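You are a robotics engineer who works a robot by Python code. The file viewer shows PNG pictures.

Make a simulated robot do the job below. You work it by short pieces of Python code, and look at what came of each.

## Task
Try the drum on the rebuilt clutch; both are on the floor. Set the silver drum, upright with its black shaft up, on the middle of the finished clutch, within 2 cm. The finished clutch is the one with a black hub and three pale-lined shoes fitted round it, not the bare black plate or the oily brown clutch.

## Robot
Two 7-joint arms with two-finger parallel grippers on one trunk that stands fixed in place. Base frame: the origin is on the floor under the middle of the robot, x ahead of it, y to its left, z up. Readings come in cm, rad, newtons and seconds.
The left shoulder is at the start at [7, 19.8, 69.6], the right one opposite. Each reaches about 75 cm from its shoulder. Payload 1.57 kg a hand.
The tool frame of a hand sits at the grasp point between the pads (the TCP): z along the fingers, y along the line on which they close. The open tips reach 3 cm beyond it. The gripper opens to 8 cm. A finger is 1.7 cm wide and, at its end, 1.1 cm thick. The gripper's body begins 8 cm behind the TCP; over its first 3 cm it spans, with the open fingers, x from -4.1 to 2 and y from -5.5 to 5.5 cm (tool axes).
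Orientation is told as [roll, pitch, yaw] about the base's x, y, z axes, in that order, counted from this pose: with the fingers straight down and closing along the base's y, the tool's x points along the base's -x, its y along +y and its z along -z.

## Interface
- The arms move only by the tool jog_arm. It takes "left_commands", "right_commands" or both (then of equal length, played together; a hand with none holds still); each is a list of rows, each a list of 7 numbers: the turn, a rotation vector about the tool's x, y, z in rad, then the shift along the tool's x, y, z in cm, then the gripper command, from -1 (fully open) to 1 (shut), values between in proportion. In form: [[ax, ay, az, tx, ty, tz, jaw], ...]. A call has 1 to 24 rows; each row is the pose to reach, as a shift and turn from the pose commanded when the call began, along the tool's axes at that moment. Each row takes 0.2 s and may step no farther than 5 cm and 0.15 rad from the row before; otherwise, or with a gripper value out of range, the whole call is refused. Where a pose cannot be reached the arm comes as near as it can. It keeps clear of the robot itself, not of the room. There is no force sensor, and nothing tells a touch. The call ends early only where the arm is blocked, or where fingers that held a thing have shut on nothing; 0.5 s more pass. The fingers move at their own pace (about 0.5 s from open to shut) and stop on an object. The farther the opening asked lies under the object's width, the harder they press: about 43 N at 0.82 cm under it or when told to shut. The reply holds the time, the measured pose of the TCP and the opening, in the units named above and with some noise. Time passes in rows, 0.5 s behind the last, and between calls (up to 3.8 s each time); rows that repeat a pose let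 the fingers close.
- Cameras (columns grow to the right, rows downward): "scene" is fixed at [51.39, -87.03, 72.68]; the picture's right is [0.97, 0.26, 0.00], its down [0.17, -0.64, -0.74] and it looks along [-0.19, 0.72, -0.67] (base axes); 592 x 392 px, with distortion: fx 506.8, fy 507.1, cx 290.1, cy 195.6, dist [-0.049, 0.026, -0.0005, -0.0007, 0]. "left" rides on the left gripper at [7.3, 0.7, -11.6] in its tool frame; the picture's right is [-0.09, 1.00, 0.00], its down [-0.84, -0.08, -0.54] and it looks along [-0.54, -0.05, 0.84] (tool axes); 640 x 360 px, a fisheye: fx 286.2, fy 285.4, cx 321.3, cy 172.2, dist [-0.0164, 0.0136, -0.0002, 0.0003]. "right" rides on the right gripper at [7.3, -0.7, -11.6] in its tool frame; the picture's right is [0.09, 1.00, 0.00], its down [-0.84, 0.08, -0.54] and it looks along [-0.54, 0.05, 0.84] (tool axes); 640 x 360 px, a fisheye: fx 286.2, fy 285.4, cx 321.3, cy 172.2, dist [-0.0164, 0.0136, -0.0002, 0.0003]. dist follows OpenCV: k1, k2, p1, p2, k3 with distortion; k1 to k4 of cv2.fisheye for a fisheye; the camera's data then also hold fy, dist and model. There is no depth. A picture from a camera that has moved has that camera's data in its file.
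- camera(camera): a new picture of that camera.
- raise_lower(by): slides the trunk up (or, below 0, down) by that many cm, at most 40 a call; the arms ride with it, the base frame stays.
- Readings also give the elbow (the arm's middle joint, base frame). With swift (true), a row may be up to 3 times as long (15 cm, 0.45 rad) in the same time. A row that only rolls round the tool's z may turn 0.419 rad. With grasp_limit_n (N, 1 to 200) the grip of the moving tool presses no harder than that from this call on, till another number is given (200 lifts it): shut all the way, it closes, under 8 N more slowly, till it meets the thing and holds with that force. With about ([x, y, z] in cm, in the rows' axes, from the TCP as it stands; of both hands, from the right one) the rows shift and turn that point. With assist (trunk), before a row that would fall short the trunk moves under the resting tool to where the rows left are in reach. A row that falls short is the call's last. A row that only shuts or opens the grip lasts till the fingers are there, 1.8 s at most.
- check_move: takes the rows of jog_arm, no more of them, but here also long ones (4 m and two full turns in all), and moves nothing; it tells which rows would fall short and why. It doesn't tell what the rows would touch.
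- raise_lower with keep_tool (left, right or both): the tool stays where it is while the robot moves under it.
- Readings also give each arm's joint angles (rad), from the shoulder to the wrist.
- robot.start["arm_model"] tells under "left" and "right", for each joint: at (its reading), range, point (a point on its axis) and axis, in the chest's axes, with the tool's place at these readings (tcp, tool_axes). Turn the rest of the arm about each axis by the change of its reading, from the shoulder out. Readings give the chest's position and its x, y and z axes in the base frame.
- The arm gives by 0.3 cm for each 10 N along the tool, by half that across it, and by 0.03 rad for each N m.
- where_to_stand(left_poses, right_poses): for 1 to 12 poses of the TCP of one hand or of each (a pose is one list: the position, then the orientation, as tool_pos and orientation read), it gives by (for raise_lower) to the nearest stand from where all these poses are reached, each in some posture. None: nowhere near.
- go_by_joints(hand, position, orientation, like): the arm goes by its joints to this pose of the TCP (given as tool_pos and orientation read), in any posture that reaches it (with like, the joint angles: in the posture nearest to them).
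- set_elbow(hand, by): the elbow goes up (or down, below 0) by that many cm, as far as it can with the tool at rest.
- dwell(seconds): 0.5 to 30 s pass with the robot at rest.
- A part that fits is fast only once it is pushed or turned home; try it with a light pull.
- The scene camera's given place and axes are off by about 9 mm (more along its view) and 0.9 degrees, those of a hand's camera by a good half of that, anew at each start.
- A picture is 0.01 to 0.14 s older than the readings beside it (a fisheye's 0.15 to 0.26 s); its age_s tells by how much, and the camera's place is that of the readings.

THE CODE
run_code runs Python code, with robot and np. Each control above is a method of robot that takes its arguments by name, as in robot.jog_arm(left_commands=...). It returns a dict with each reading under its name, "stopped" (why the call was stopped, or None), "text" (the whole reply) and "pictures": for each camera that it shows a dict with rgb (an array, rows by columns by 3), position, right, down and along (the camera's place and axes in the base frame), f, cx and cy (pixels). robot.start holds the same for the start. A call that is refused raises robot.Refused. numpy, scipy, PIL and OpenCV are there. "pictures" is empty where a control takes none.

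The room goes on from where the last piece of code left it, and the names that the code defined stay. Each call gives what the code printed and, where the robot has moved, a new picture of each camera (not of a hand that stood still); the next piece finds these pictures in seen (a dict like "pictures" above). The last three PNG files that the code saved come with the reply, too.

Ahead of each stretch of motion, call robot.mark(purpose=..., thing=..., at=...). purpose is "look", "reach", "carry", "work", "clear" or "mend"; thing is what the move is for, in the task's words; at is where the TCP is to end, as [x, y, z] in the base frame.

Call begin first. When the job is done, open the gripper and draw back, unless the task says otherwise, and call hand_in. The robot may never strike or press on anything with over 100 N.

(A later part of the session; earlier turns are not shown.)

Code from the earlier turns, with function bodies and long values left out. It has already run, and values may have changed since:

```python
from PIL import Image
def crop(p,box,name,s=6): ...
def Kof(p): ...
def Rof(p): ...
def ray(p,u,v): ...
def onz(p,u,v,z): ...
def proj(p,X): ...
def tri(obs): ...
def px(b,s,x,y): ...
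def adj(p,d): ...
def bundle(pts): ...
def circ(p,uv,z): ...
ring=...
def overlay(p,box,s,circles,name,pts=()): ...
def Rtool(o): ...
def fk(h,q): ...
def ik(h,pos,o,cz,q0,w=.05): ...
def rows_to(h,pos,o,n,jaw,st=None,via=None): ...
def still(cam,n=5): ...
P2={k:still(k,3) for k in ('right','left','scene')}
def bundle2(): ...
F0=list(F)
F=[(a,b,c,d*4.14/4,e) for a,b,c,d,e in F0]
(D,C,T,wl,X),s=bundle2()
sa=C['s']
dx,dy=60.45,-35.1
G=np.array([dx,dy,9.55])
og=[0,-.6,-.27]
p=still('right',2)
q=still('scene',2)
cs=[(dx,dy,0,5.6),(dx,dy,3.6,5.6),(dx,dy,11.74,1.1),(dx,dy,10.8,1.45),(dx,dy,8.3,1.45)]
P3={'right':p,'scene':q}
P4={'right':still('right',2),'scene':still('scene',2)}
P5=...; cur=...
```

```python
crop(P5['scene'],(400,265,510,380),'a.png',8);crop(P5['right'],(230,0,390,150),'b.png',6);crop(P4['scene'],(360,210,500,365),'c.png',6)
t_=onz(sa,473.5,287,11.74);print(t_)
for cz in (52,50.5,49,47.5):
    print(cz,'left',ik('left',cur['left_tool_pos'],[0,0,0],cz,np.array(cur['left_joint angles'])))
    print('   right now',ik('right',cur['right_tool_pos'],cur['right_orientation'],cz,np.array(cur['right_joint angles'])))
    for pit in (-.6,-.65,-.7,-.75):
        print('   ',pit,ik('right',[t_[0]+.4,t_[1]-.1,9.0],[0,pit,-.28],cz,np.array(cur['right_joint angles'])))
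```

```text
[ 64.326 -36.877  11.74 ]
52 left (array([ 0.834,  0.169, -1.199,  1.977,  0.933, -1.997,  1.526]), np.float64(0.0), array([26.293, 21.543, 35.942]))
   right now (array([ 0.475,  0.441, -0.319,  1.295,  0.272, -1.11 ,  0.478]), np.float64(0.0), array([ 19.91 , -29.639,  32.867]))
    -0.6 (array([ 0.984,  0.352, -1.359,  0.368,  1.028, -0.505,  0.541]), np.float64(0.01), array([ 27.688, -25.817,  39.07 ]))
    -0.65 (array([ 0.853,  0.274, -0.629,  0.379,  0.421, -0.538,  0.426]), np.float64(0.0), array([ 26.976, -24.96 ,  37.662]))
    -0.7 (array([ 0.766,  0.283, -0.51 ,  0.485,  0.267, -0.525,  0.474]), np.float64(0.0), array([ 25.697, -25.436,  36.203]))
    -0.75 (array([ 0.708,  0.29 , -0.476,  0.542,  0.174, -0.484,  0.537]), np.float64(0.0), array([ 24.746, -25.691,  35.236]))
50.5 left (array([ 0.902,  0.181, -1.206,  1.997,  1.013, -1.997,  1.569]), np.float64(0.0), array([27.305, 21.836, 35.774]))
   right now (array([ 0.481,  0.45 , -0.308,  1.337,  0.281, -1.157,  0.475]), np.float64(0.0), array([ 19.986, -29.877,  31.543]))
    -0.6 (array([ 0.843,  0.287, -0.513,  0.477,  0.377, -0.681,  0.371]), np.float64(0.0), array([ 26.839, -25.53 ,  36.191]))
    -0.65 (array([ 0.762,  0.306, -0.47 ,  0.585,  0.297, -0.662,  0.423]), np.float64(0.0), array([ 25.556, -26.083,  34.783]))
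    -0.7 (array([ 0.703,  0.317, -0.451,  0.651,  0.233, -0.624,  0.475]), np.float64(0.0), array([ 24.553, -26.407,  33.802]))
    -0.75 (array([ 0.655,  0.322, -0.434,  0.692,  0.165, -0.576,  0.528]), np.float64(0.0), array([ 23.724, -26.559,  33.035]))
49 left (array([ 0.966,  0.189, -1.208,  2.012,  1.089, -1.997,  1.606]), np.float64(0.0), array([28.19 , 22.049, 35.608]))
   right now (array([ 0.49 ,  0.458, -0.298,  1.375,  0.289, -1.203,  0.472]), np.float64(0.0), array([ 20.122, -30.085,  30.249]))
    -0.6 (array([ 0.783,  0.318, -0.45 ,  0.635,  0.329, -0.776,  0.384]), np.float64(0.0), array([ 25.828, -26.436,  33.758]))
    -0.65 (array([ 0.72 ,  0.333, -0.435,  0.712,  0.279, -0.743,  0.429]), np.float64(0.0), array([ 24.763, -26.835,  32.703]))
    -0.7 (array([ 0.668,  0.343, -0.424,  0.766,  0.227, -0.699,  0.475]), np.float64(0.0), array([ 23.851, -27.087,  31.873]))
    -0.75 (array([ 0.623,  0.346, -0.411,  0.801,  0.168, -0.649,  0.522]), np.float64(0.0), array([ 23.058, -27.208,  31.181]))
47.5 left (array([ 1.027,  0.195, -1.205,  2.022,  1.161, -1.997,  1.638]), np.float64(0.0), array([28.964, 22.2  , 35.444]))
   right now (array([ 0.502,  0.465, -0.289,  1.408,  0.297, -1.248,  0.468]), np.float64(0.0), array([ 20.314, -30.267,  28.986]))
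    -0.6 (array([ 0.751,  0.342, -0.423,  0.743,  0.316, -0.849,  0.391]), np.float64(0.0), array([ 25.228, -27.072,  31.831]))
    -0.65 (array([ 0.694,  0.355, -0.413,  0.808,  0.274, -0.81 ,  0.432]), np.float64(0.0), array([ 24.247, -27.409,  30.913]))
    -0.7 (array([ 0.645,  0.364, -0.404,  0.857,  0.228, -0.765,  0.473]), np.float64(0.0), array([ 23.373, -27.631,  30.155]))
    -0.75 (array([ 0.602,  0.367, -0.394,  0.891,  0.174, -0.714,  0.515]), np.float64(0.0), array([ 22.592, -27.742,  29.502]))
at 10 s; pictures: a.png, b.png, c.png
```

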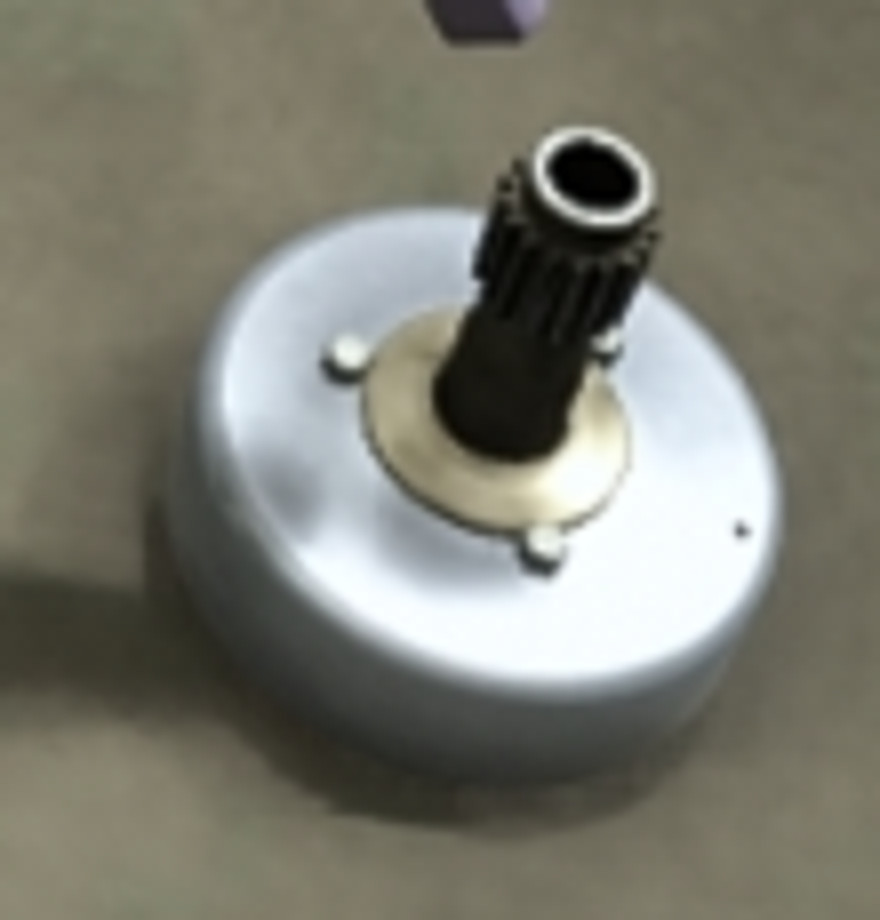

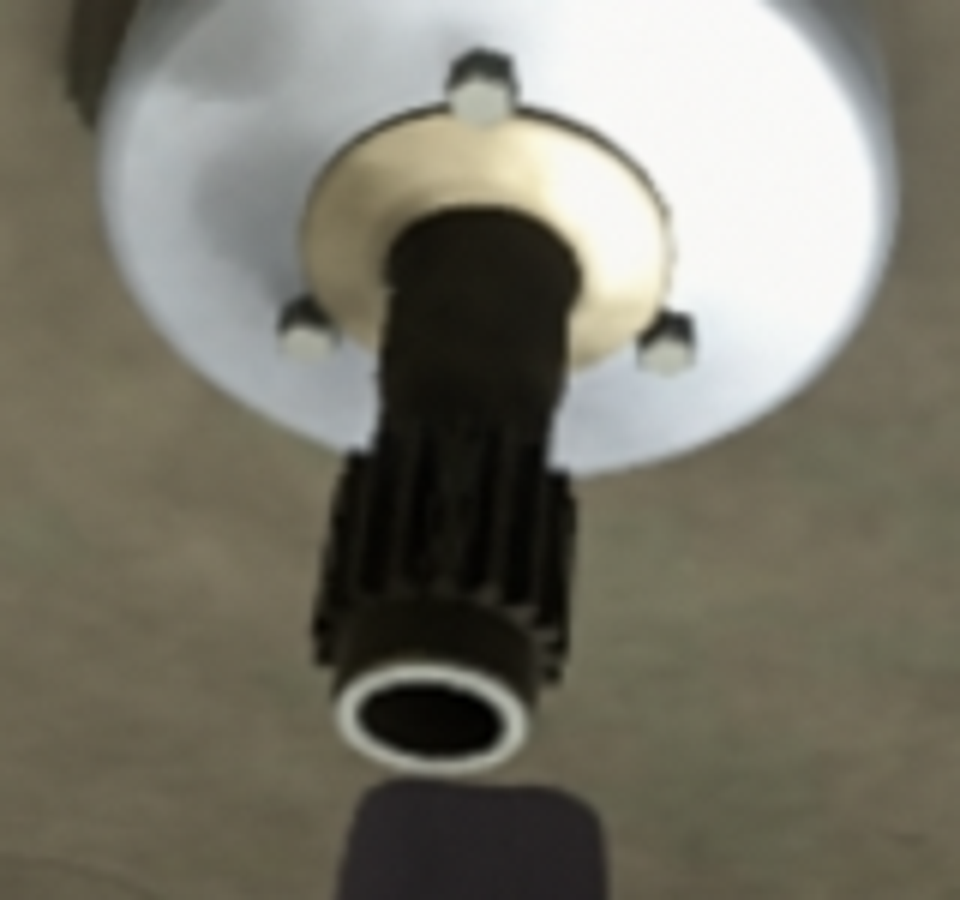

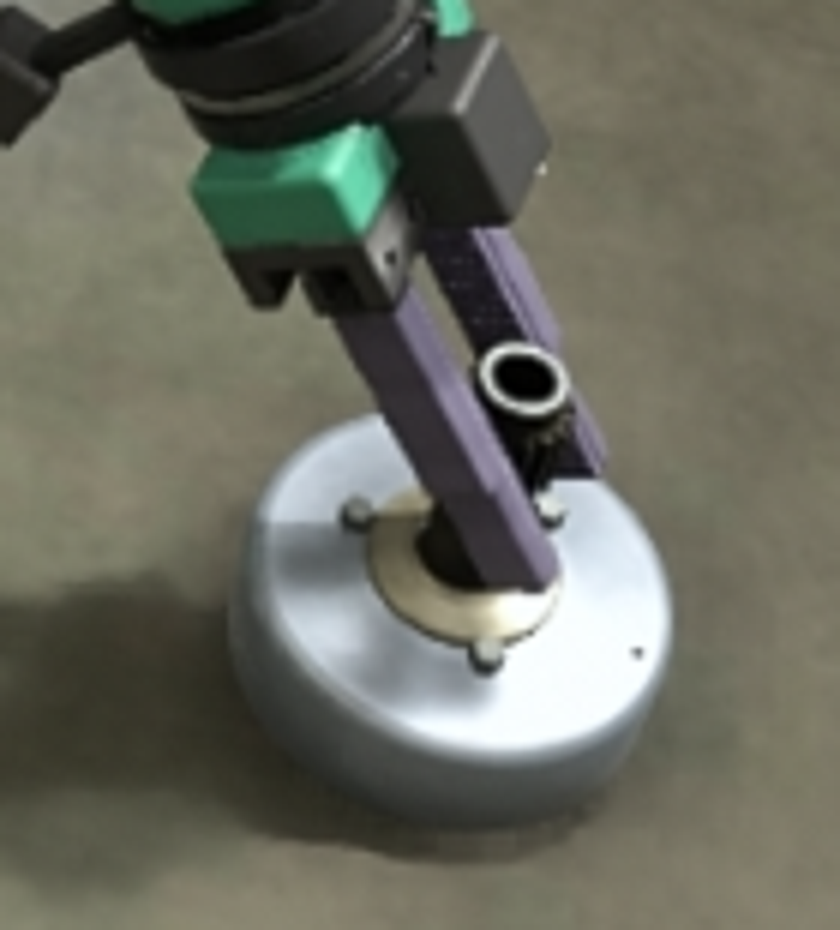

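```python
r5=adj(P5['right'],D['r'])
for a,b in [((593,177),(431,718)),((347,353),(481,101)),((546,546),(306,343))]:
    print(tri([(sa,*px((400,265),8,*a)),(r5,*px((230,0),6,*b))]))
print(np.mean([onz(r5,*px((230,0),6,*b),4.33) for b in[(481,101),(306,343),(667,356)]],0),onz(r5,*px((230,0),6,431,718),11.74))
dx,dy=64.35,-36.8
og=[0,-.68,-.29];G=np.array([dx,dy,9.5])+.6*Rtool(og)[:,2];print(G)
robot.mark(purpose="mend",thing="silver drum's black shaft",at=[float(v) for v in G])
cur=robot.raise_lower(by=-12.4,keep_tool="both");print(cur['text'])
print(robot.check_move(right_commands=rows_to('right',G,og,9,-.6))['text'])
```

```text
(array([ 64.355, -36.725,  11.611]), [np.float64(0.026386063701197362), np.float64(0.02638606370119954)])
(array([ 61.434, -36.124,   4.187]), [np.float64(0.017117111908189216), np.float64(0.017117111908196345)])
(array([ 65.308, -39.561,   4.126]), [np.float64(0.013921296634535129), np.float64(0.013921296634505276)])
[ 64.22  -36.679   4.33 ] [ 64.126 -36.673  11.74 ]
[ 64.712 -36.908   9.033]
t: 12.9
left_tool_pos: [35.54, -4.7, 25.5]
left_orientation: [0.001, 0.003, -0.001]
left_grip_width: 8.0
left_joint angles: [0.935, 0.18, -1.192, 2.009, 1.056, -2.014, 1.588]
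left_elbow: [28.17, 21.73, 35.82]
right_tool_pos: [60.49, -35.14, 17.45]
right_orientation: [0.007, -0.602, -0.274]
right_grip_width: 0.0
right_joint angles: [0.487, 0.461, -0.304, 1.381, 0.284, -1.199, 0.48]
right_elbow: [19.93, -30.42, 30.9]
trunk travel left (down, up): [-6.9, 87.1]
chest position: [0.1, -0.0, 49.53]
chest axes: [[1.0, 0.0, -0.0025], [0.0, 1.0, 0.001], [0.0025, -0.001, 1.0]]
every row is in reach
at 13 s; pictures: scene
```

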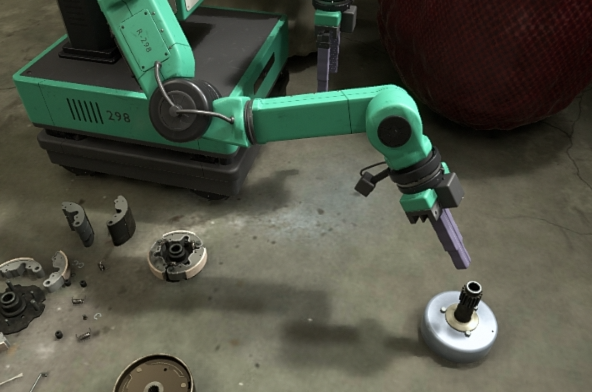

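```python
G=G+[0,.05,0]
cur=robot.jog_arm(right_commands=rows_to('right',G,og,10,-.6));print(cur['text'])
P6={'right':still('right',2),'scene':still('scene',2)};st6=dict(cur)
dx,dy=64.33,-36.75
cs=[(dx,dy,0,5.6),(dx,dy,3.6,5.6),(dx,dy,11.7,1.1),(dx,dy,10.8,1.45),(dx,dy,8.3,1.45)]
overlay(adj(P6['right'],D['r']),(120,0,520,300),3,cs,'a.png',[cur['right_tool_pos']]);overlay(adj(P6['scene'],D['s']),(380,225,520,380),6,cs,'b.png',[cur['right_tool_pos']])
```

```text
t: 15.3
left_tool_pos: [35.55, -4.7, 25.45]
left_orientation: [0.001, 0.003, -0.001]
left_grip_width: 8.0
left_joint angles: [0.935, 0.18, -1.192, 2.009, 1.054, -2.012, 1.587]
left_elbow: [28.17, 21.73, 35.82]
right_tool_pos: [64.87, -36.89, 8.74]
right_orientation: [0.001, -0.674, -0.282]
right_grip_width: 6.38
right_joint angles: [0.709, 0.323, -0.436, 0.695, 0.241, -0.693, 0.461]
right_elbow: [24.57, -26.27, 32.96]
right joints allow a turn about the tool's z of: [2.967, -4.712]
trunk travel left (down, up): [-6.9, 87.1]
chest position: [0.11, -0.0, 49.53]
chest axes: [[1.0, 0.0, -0.0028], [0.0, 1.0, 0.001], [0.0028, -0.001, 1.0]]
right spread [0. 0. 0.] [0. 0. 0.]
scene spread [0. 0. 0.] [0. 0. 0.]
at 15 s; pictures: scene, right, a.png, b.png
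```

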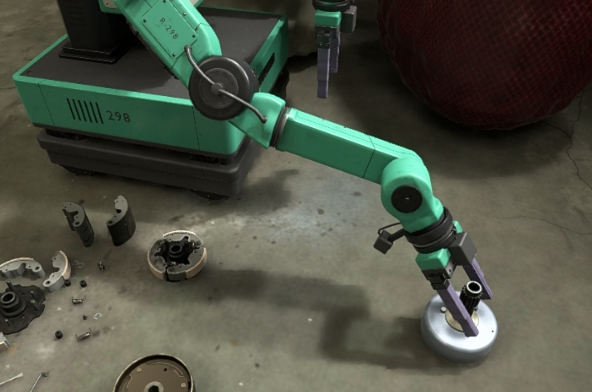

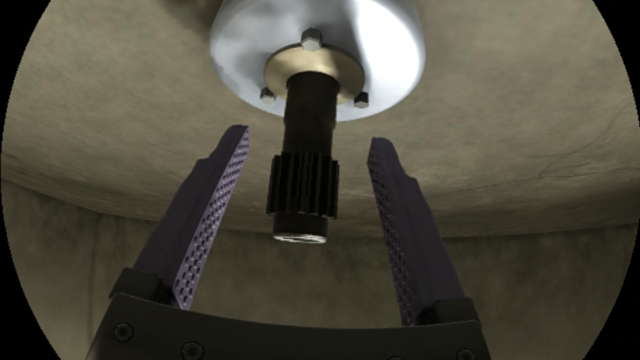

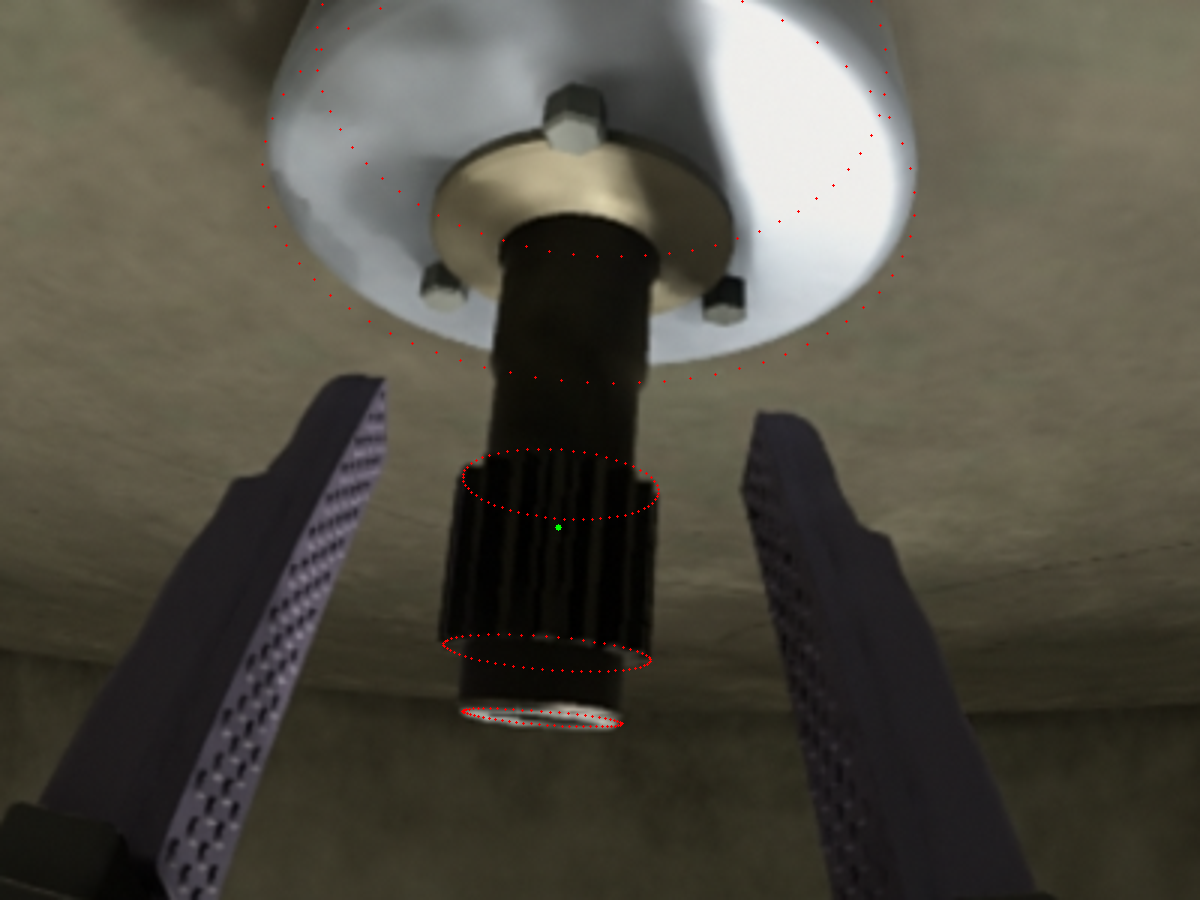

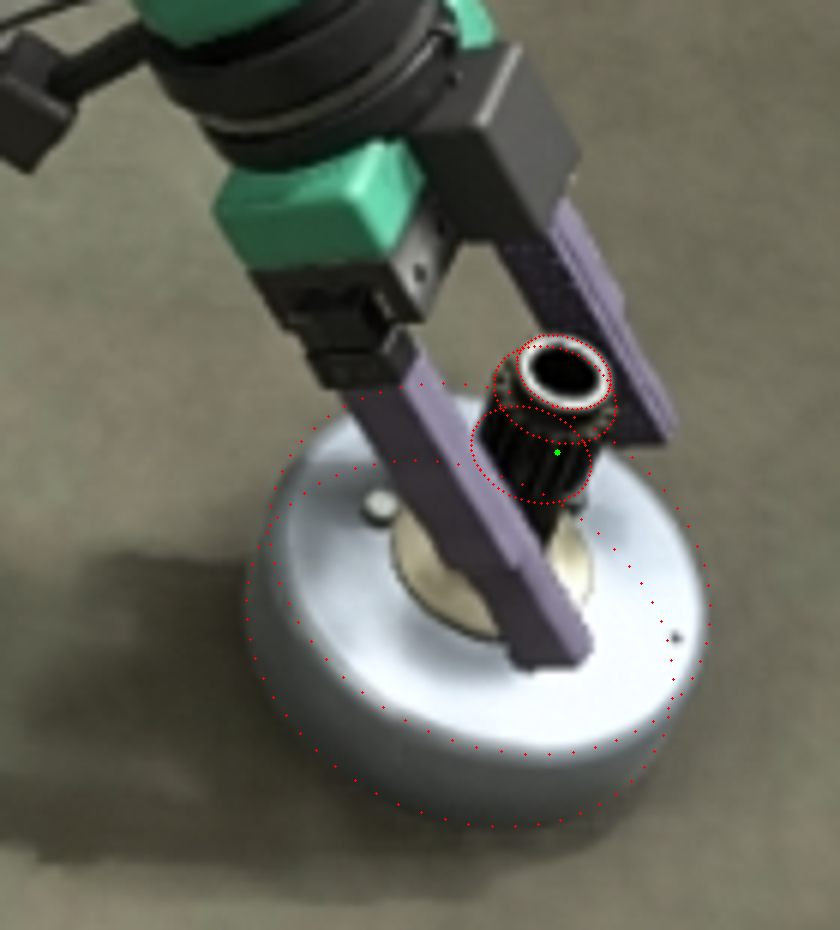

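```python
cur=robot.jog_arm(right_commands=[[0,0,0,0,0,0,1]],grasp_limit_n=200);print(cur['right_tool_pos'],cur['right_orientation'],cur['right_grip_width'])
st7=dict(cur);P7={'right':still('right',2),'scene':still('scene',2)}
fw=np.array([np.cos(og[2]),np.sin(og[2]),0])
tgt=np.array(cur['right_tool_pos'])+[0,0,4]-3*fw
robot.mark(purpose="carry",thing="silver drum",at=[15.5,-34.0,12.0])
cur=robot.jog_arm(right_commands=rows_to('right',tgt,None,7,1,via=np.array(cur['right_tool_pos'])+[0,0,1.8]));print(cur['text'])
st8=dict(cur);P8={'right':still('right',2),'scene':still('scene',2)}
def strip(Ps,name='a.png'):
    im=Image.fromarray(np.hstack([P['right']['rgb'][0:270,190:440] for P in Ps]).astype(np.uint8));im.resize((im.width*2,540),Image.BICUBIC).save(name)
strip((P6,P7,P8))
```

```text
[64.92, -36.85, 8.75] [-0.003, -0.681, -0.29] 2.77
right spread [0. 0. 0.] [0. 0. 0.]
scene spread [0. 0. 0.] [0. 0. 0.]
t: 18.5
left_tool_pos: [35.71, -4.82, 25.26]
left_orientation: [0.001, 0.005, -0.001]
left_grip_width: 8.0
left_joint angles: [0.934, 0.18, -1.192, 2.009, 1.054, -2.012, 1.588]
left_elbow: [28.17, 21.73, 35.82]
right_tool_pos: [61.91, -35.94, 12.75]
right_orientation: [-0.003, -0.68, -0.289]
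right_grip_width: 2.77
right_joint angles: [0.483, 0.412, -0.333, 1.185, 0.185, -0.953, 0.524]
right_elbow: [20.08, -28.85, 30.27]
right joints allow a turn about the tool's z of: [1.047, -4.887]
trunk travel left (down, up): [-6.9, 87.1]
chest position: [0.24, -0.12, 49.71]
chest axes: [[1.0, 0.0, -0.004], [0.0, 1.0, 0.0017], [0.004, -0.0017, 1.0]]
right spread [0. 0. 0.] [0. 0. 0.]
scene spread [0. 0. 0.] [0. 0. 0.]
at 19 s; pictures: scene, right, a.png
```

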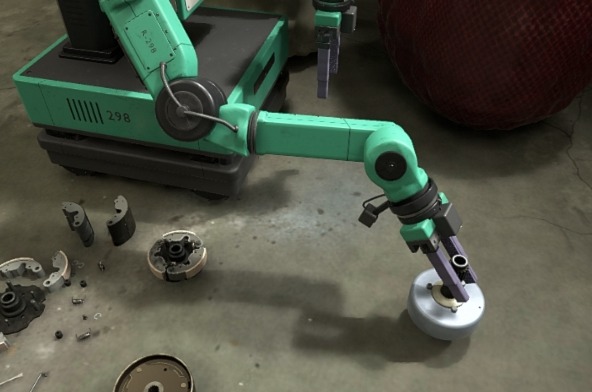

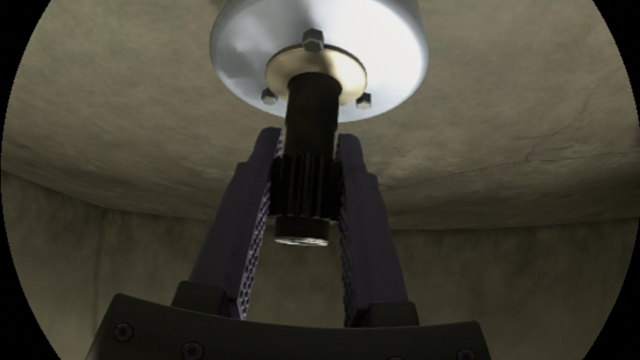

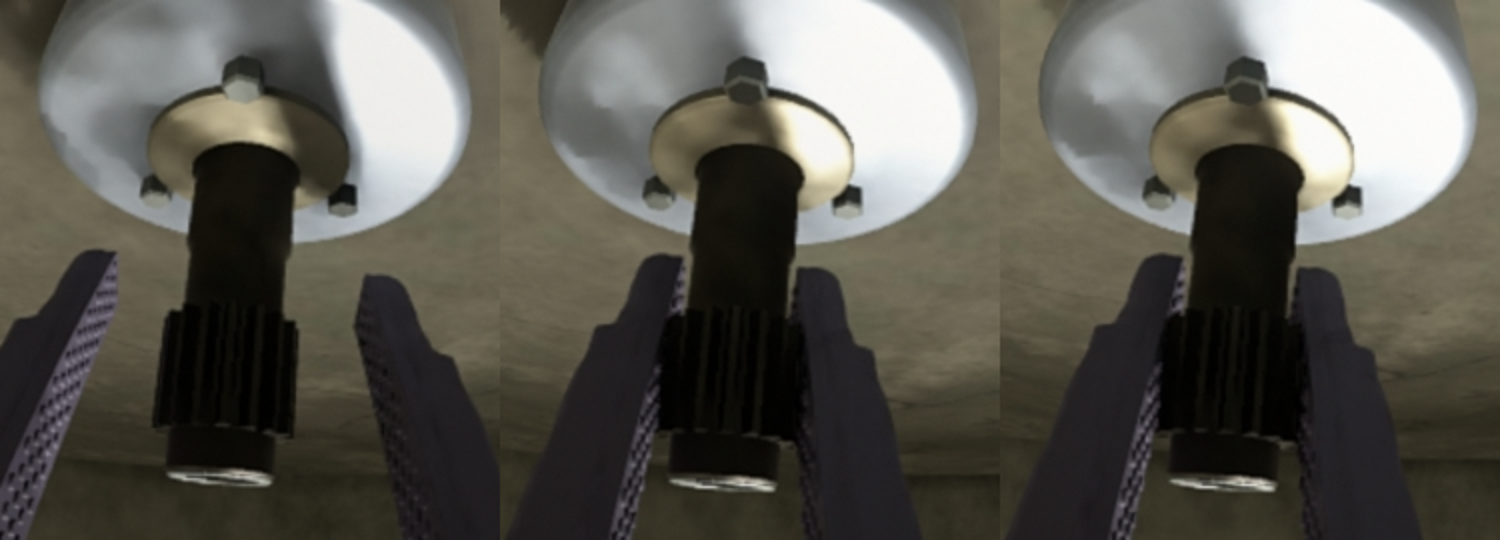

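```python
CL=np.array([15.1,-34.3])
def rel(pos,o,st=None):
    return rows_to('right',pos,o,1,1,st=st)[0]
for yaw in (.4,.7,1.0):
    f=np.array([np.cos(yaw),np.sin(yaw)]);o=[0,-.68,yaw];xy=CL+.6*f
    rows=rows_to('right',[*xy,14.5],o,20,1,via=[40,-40,15.5])+[rel([*xy,z],o) for z in (12.5,10.5,8.8)]
    print(yaw,robot.check_move(right_commands=rows)['text'])
    for cz in (49.7,55,58.7,62):
        qq=np.array(cur['right_joint angles'])
        for a in np.linspace(0,1,10):
            qq,e,el=ik('right',[61.9+(xy[0]-61.9)*a,xy[1],14.5],[0,-.68,-.29+(yaw+.29)*a],cz,qq)
        print('  ',cz,qq,e,el,ik('right',[*xy,8.8],o,cz,qq))
```

```text
0.4 every row is in reach
   49.7 [-0.811 -0.391  1.047  2.498  1.182 -1.538 -1.277] 0.0 [ -9.417 -12.461  32.185] (array([-0.761, -0.378,  0.967,  2.306,  1.097, -1.434, -1.401]), np.float64(0.0), array([ -8.414, -12.676,  31.215]))
   55 [-1.142 -0.102  0.734  2.333  1.294 -1.044 -1.254] 0.0 [-14.89  -19.083  42.75 ] (array([-1.026, -0.068,  0.659,  2.117,  1.261, -0.978, -1.361]), np.float64(0.0), array([-13.244, -19.766,  40.182]))
   58.7 [-1.142  0.005  0.632  2.199  1.313 -0.9   -1.29 ] 0.0 [-14.752 -21.534  46.319] (array([-1.004,  0.038,  0.568,  1.962,  1.318, -0.846, -1.412]), np.float64(0.0), array([-12.722, -22.219,  43.395]))
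   62 [-1.142  0.219  0.464  1.649 -1.262  0.68   1.227] 0.0 [-13.868 -26.409  49.762] (array([-0.946,  0.194,  0.414,  1.379, -1.238,  0.7  ,  1.062]), np.float64(0.0), array([-11.177, -25.686,  45.766]))
0.7 every row is in reach
   49.7 [-1.142 -0.001  0.919  2.415  1.473 -1.333 -1.359] 0.0 [-14.993 -21.954  37.821] (array([-1.055,  0.021,  0.787,  2.235,  1.373, -1.258, -1.458]), np.float64(0.0), array([-13.691, -22.261,  35.735]))
   55 [-1.142  0.096  0.76   2.25   1.435 -1.164 -1.436] 0.0 [-14.584 -24.056  42.951] (array([-1.023,  0.124,  0.655,  2.039,  1.382, -1.101, -1.54 ]), np.float64(0.0), array([-12.804, -24.529,  40.361]))
   58.7 [-1.142  0.203  0.648  2.119  1.46  -1.018 -1.486] 0.0 [-13.998 -26.435  46.7  ] (array([-0.994,  0.226,  0.549,  1.883,  1.439, -0.972, -1.602]), np.float64(0.0), array([-11.806, -26.789,  43.663]))
   62 [-1.142  0.427  0.414  1.568 -1.179  0.796  1.061] 0.0 [-12.17  -31.13   50.483] (array([-0.929,  0.396,  0.32 ,  1.294, -1.176,  0.815,  0.919]), np.float64(0.0), array([ -9.567, -30.224,  46.344]))
1.0 every row is in reach
   49.7 [-1.142  0.196  0.919  2.33   1.567 -1.438 -1.519] 0.0 [-14.163 -26.805  38.209] (array([-1.055,  0.219,  0.766,  2.156,  1.462, -1.357, -1.616]), np.float64(0.0), array([-12.83 , -27.085,  36.194]))
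   55 [-1.142  0.296  0.751  2.171  1.532 -1.264 -1.602] 0.0 [-13.354 -28.871  43.503] (array([-1.015,  0.321,  0.615,  1.962,  1.469, -1.198, -1.702]), np.float64(0.0), array([-11.472, -29.182,  40.886]))
   58.7 [-1.142  0.486  0.542  1.612 -1.322  1.059  1.033] 0.0 [-11.457 -32.708  47.692] (array([-0.948,  0.473,  0.418,  1.365, -1.348,  1.041,  0.91 ]), np.float64(0.0), array([ -9.126, -32.163,  44.03 ]))
   62 [-1.142  0.665  0.318  1.496 -1.072  0.868  0.889] 0.0 [ -9.259 -35.867  51.718] (array([-0.888,  0.613,  0.167,  1.215, -1.092,  0.895,  0.768]), np.float64(0.0), array([ -6.879, -34.524,  47.217]))
at 19 s; pictures: scene
```

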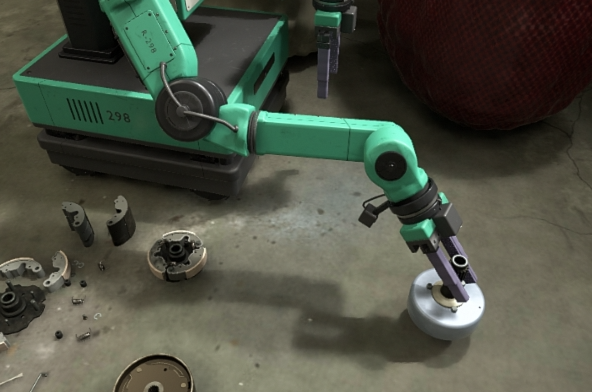

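```python
yaw=.8;op=[0,-.68,yaw];f=np.array([np.cos(yaw),np.sin(yaw)]);xy=CL+.6*f
rows=rows_to('right',[*xy,14.0],op,21,1,via=[40,-39,15.0])
ck=robot.check_move(right_commands=rows+[rel([*xy,8.8],op),rel([*(xy-7*f),20],op)])['text'];print(ck)
if 'every row' in ck:
    robot.mark(purpose="carry",thing="silver drum onto the finished clutch",at=[float(xy[0]),float(xy[1]),12.0])
    cur=robot.jog_arm(right_commands=rows);print(cur['text'])
    st9=dict(cur);P9={k:still(k,3) for k in('right','scene','left')}
    strip((P8,P9));crop(P9['scene'],(110,160,240,300),'b.png',8);crop(P9['left'],(60,0,160,50),'c.png',10)
```

```text
every row is in reach
t: 23.1
left_tool_pos: [35.7, -4.82, 25.27]
left_orientation: [0.001, 0.003, -0.001]
left_grip_width: 8.0
left_joint angles: [0.934, 0.18, -1.192, 2.005, 1.054, -2.011, 1.585]
left_elbow: [27.47, 21.74, 35.58]
right_tool_pos: [15.59, -33.96, 13.99]
right_orientation: [0.005, -0.681, 0.794]
right_grip_width: 2.83
right_joint angles: [-0.92, -0.077, 0.984, 2.375, 1.374, -1.599, -1.438]
right_elbow: [-11.96, -20.25, 32.93]
right joints allow a turn about the tool's z of: [2.094, -1.571]
trunk travel left (down, up): [-6.9, 87.1]
chest position: [0.07, -0.07, 49.62]
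chest axes: [[1.0, 0.0, -0.0012], [0.0, 1.0, 0.0017], [0.0012, -0.0017, 1.0]]
right spread [0. 0. 0.] [0. 0. 0.]
scene spread [0. 0. 0.] [0. 0. 0.]
left spread [0. 0. 0.] [0. 0. 0.]
at 23 s; pictures: scene, right, a.png, b.png, c.png
```

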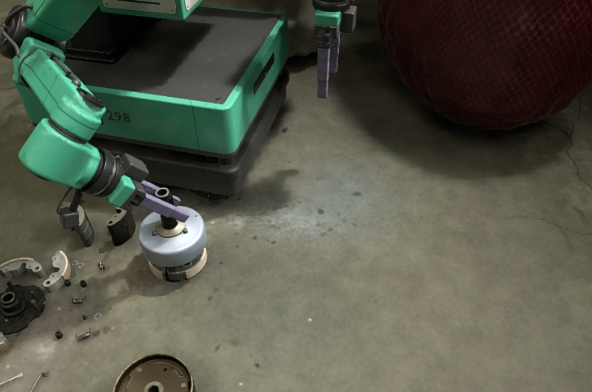

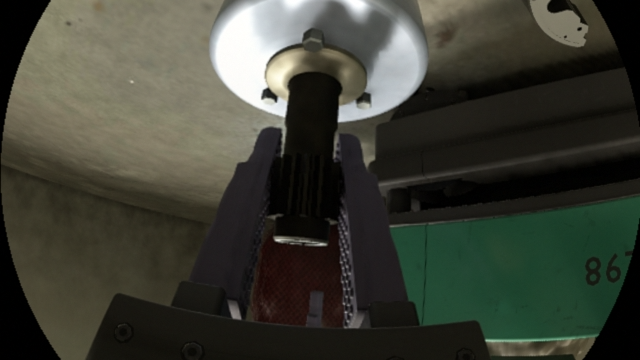

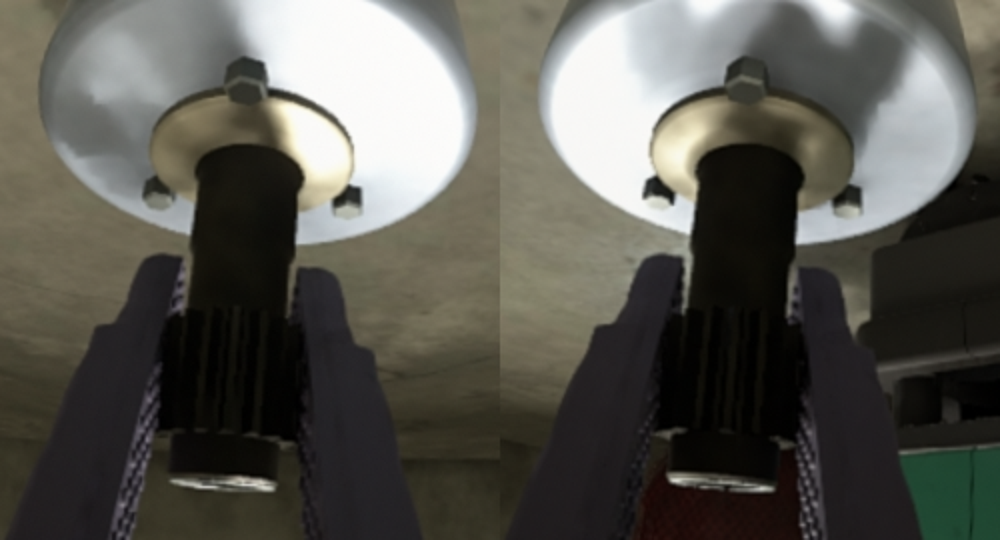

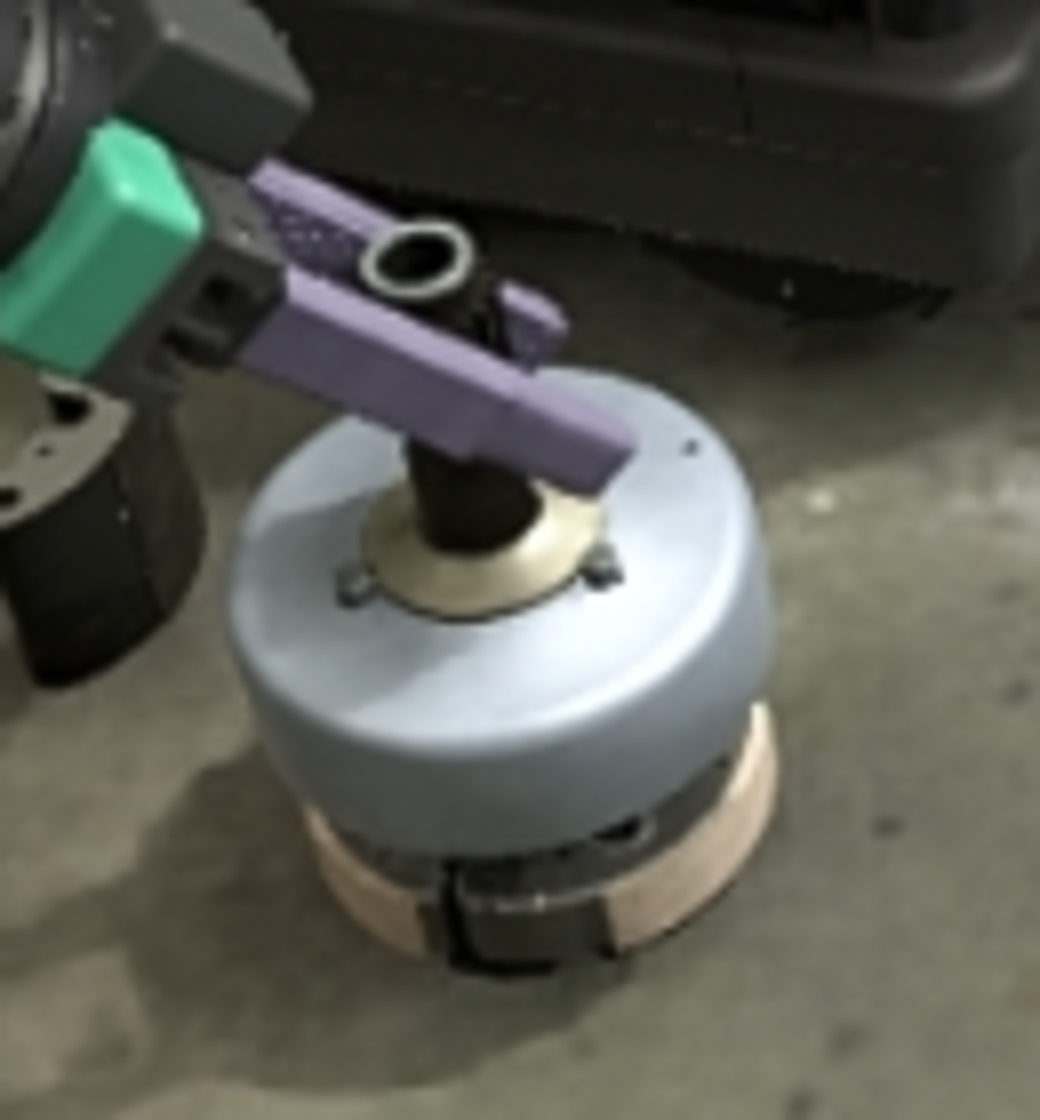

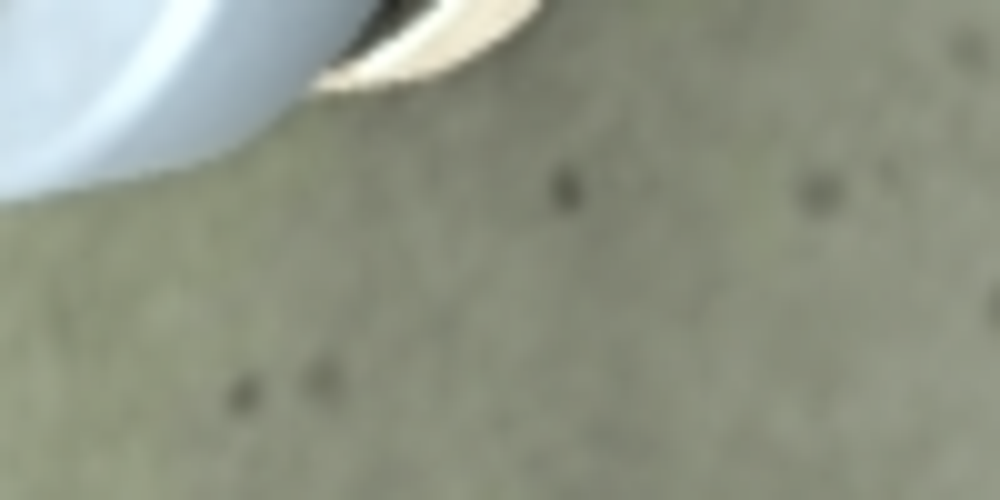

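```python
h=13.99-8.75;b9=(110,160)
s9=adj(P9['scene'],D['s']);l9=adj(P9['left'],D['l'])
print('kin',np.array(cur['right_tool_pos'][:2])-.6*f)
print('top',onz(s9,*px(b9,8,417,260),11.72+h))
print('bottom rim',circ(s9,[px(b9,8,*q) for q in [(300,790),(350,834),(420,856),(500,856),(580,838),(660,800),(725,752),(765,690)]],h))
print('flange',circ(s9,[px(b9,8,*q) for q in [(360,550),(385,595),(460,620),(540,600),(590,560),(607,510),(385,495)]],h+3.9))
for z in (2.1,2.3,2.5):print(z,circ(s9,ring,z))
print('f7',onz(l9,*px((60,0),10,567,190),0),X['f7'])
l9['position']=l9['position']+X['f7']-onz(l9,*px((60,0),10,567,190),0)
c_,r_,_=circ(s9,ring,2.3);t=onz(s9,*px(b9,8,417,260),11.72+h)
cs=[(*t[:2],h,5.6),(*t[:2],h+3.3,5.6),(*c_,2.3,r_),(*c_,.45,r_)]
overlay(s9,(110,160,240,300),8,cs,'a.png');overlay(l9,(50,0,130,40),14,cs,'b.png')
overlay(adj(P2['scene'],D['s']),(135,220,220,290),12,[(*c_,2.3,r_),(*c_,.45,r_),(*c_,3.3,1.1)],'c.png')
```

```text
kin [ 15.172 -34.39 ]
top [ 15.183 -34.367  16.96 ]
bottom rim (array([ 15.241, -34.4  ]), np.float64(5.61), np.float64(0.065))
flange (array([ 15.152, -34.341]), np.float64(2.56), np.float64(0.026))
2.1 (array([ 14.941, -34.076]), np.float64(5.22), np.float64(0.056))
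2.3 (array([ 15.043, -34.225]), np.float64(5.2), np.float64(0.055))
2.5 (array([ 15.146, -34.375]), np.float64(5.19), np.float64(0.055))
f7 [ 22.949 -32.941   0.   ] [ 22.749 -32.952   0.001]
at 23 s; pictures: a.png, b.png, c.png
```

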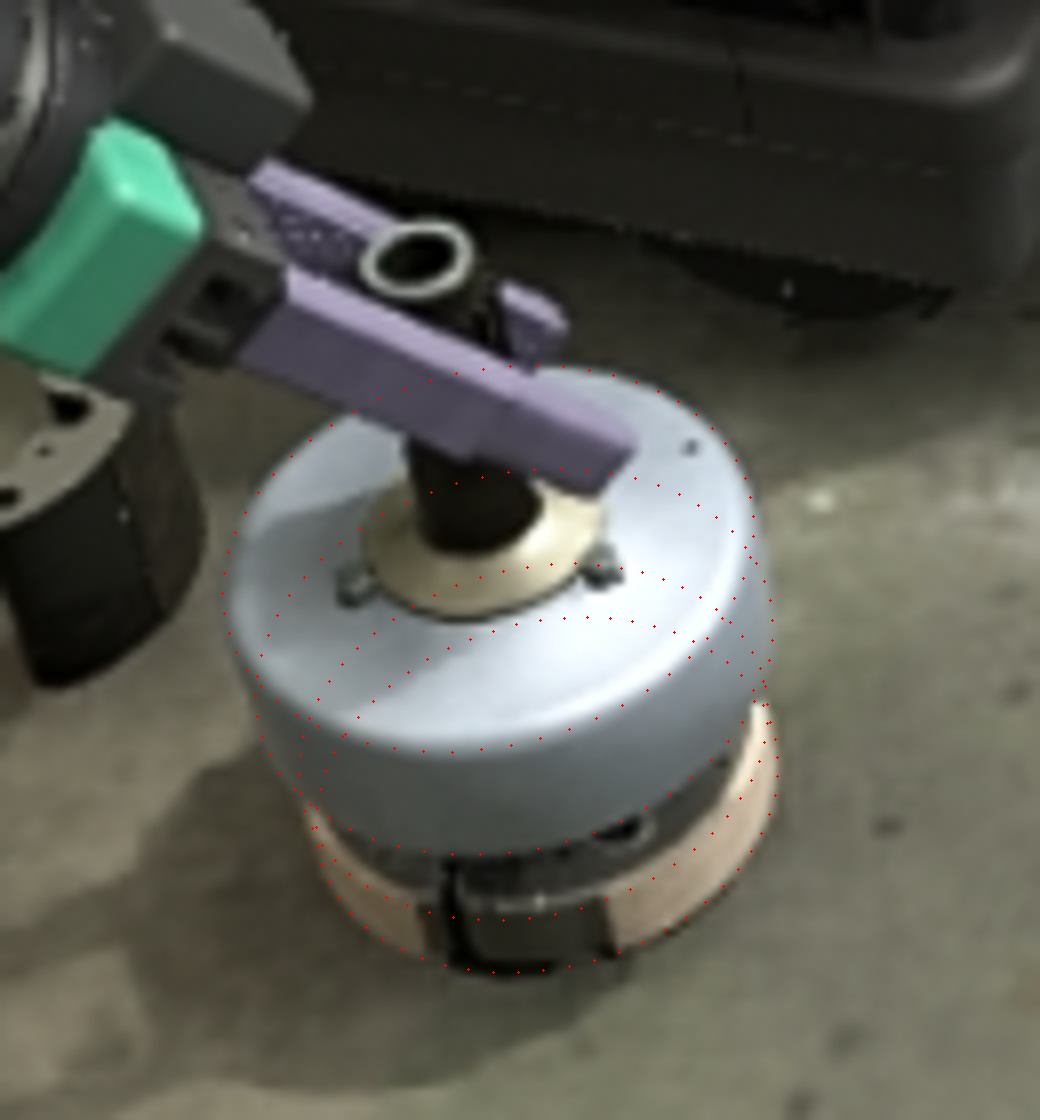

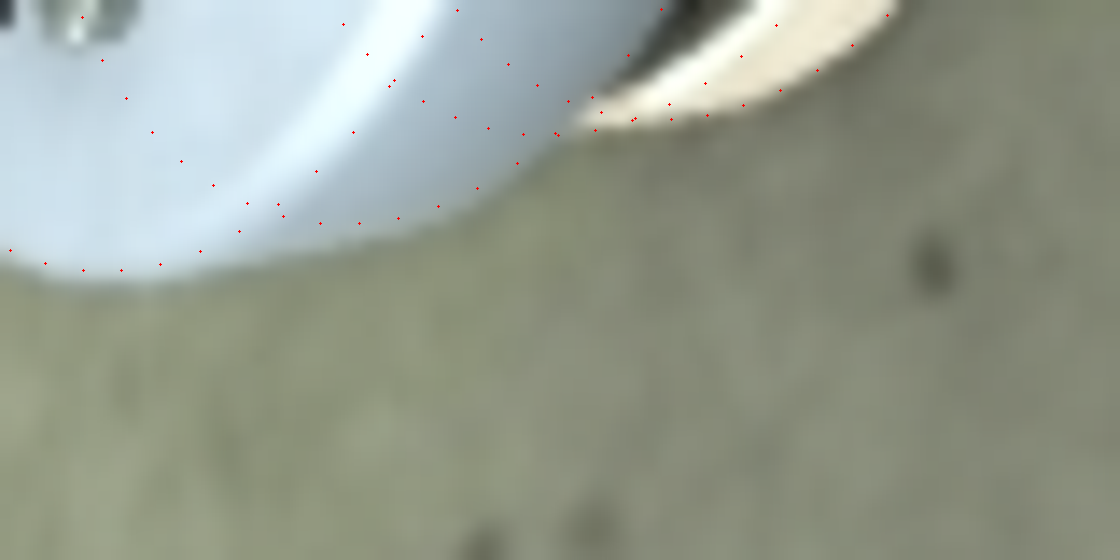

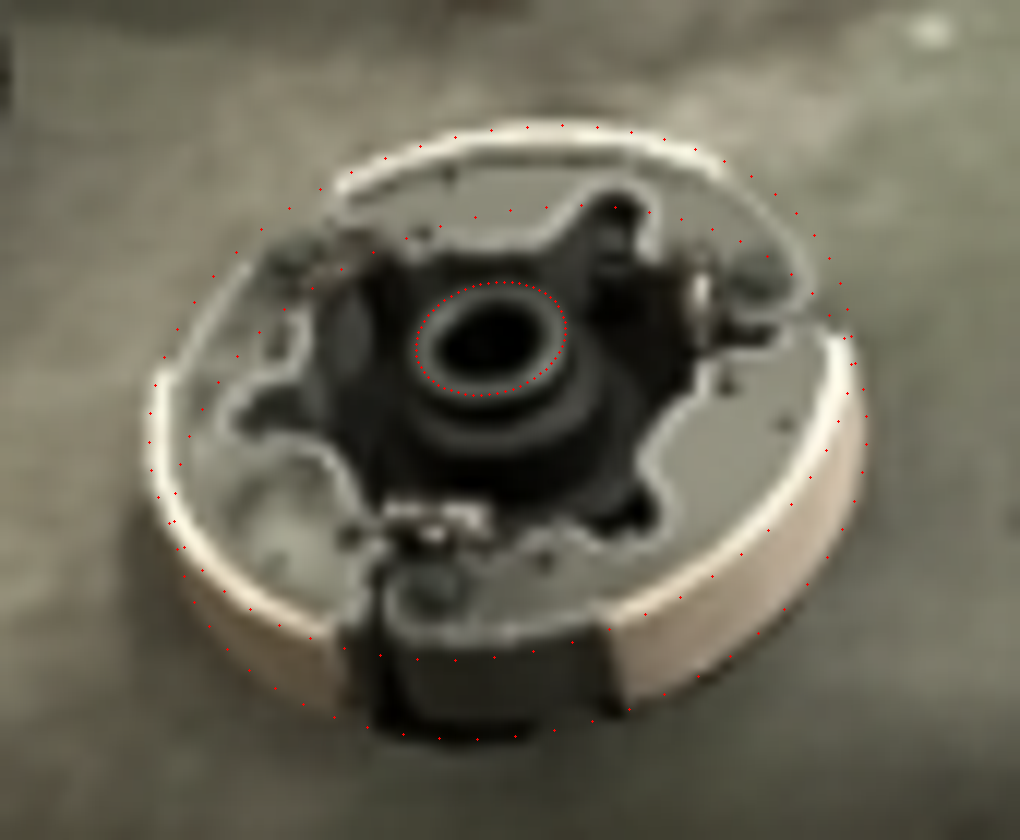

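```python
xy=np.array(cur['right_tool_pos'][:2])+[-.17,.15]
cur=robot.jog_arm(right_commands=rows_to('right',[*xy,11.45],None,6,1));print(cur['text'])
st10=dict(cur);P10={k:still(k,3) for k in('right','scene','left')}
strip((P9,P10))
h=cur['right_tool_pos'][2]-8.75
cs=[(*c_,h,5.6),(*c_,h+11.72,1.1),(*c_,.45,r_)]
overlay(adj(P10['scene'],D['s']),(110,160,240,300),8,cs,'b.png');crop(P10['left'],(50,0,130,40),'c.png',14)
```

```text
t: 24.8
left_tool_pos: [35.7, -4.81, 25.27]
left_orientation: [0.001, 0.003, -0.001]
left_grip_width: 8.0
left_joint angles: [0.934, 0.18, -1.192, 2.005, 1.054, -2.011, 1.585]
left_elbow: [27.47, 21.74, 35.58]
right_tool_pos: [15.47, -33.89, 11.56]
right_orientation: [0.005, -0.681, 0.794]
right_grip_width: 2.83
right_joint angles: [-0.904, -0.079, 0.932, 2.304, 1.326, -1.555, -1.494]
right_elbow: [-11.96, -20.06, 32.88]
right joints allow a turn about the tool's z of: [1.396, -1.396]
trunk travel left (down, up): [-6.9, 87.1]
chest position: [0.07, -0.07, 49.61]
chest axes: [[1.0, 0.0, -0.0012], [0.0, 1.0, 0.0017], [0.0012, -0.0017, 1.0]]
right spread [0. 0. 0.] [0. 0. 0.]
scene spread [0. 0. 0.] [0. 0. 0.]
left spread [0. 0. 0.] [0. 0. 0.]
at 25 s; pictures: scene, right, a.png, b.png, c.png
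```

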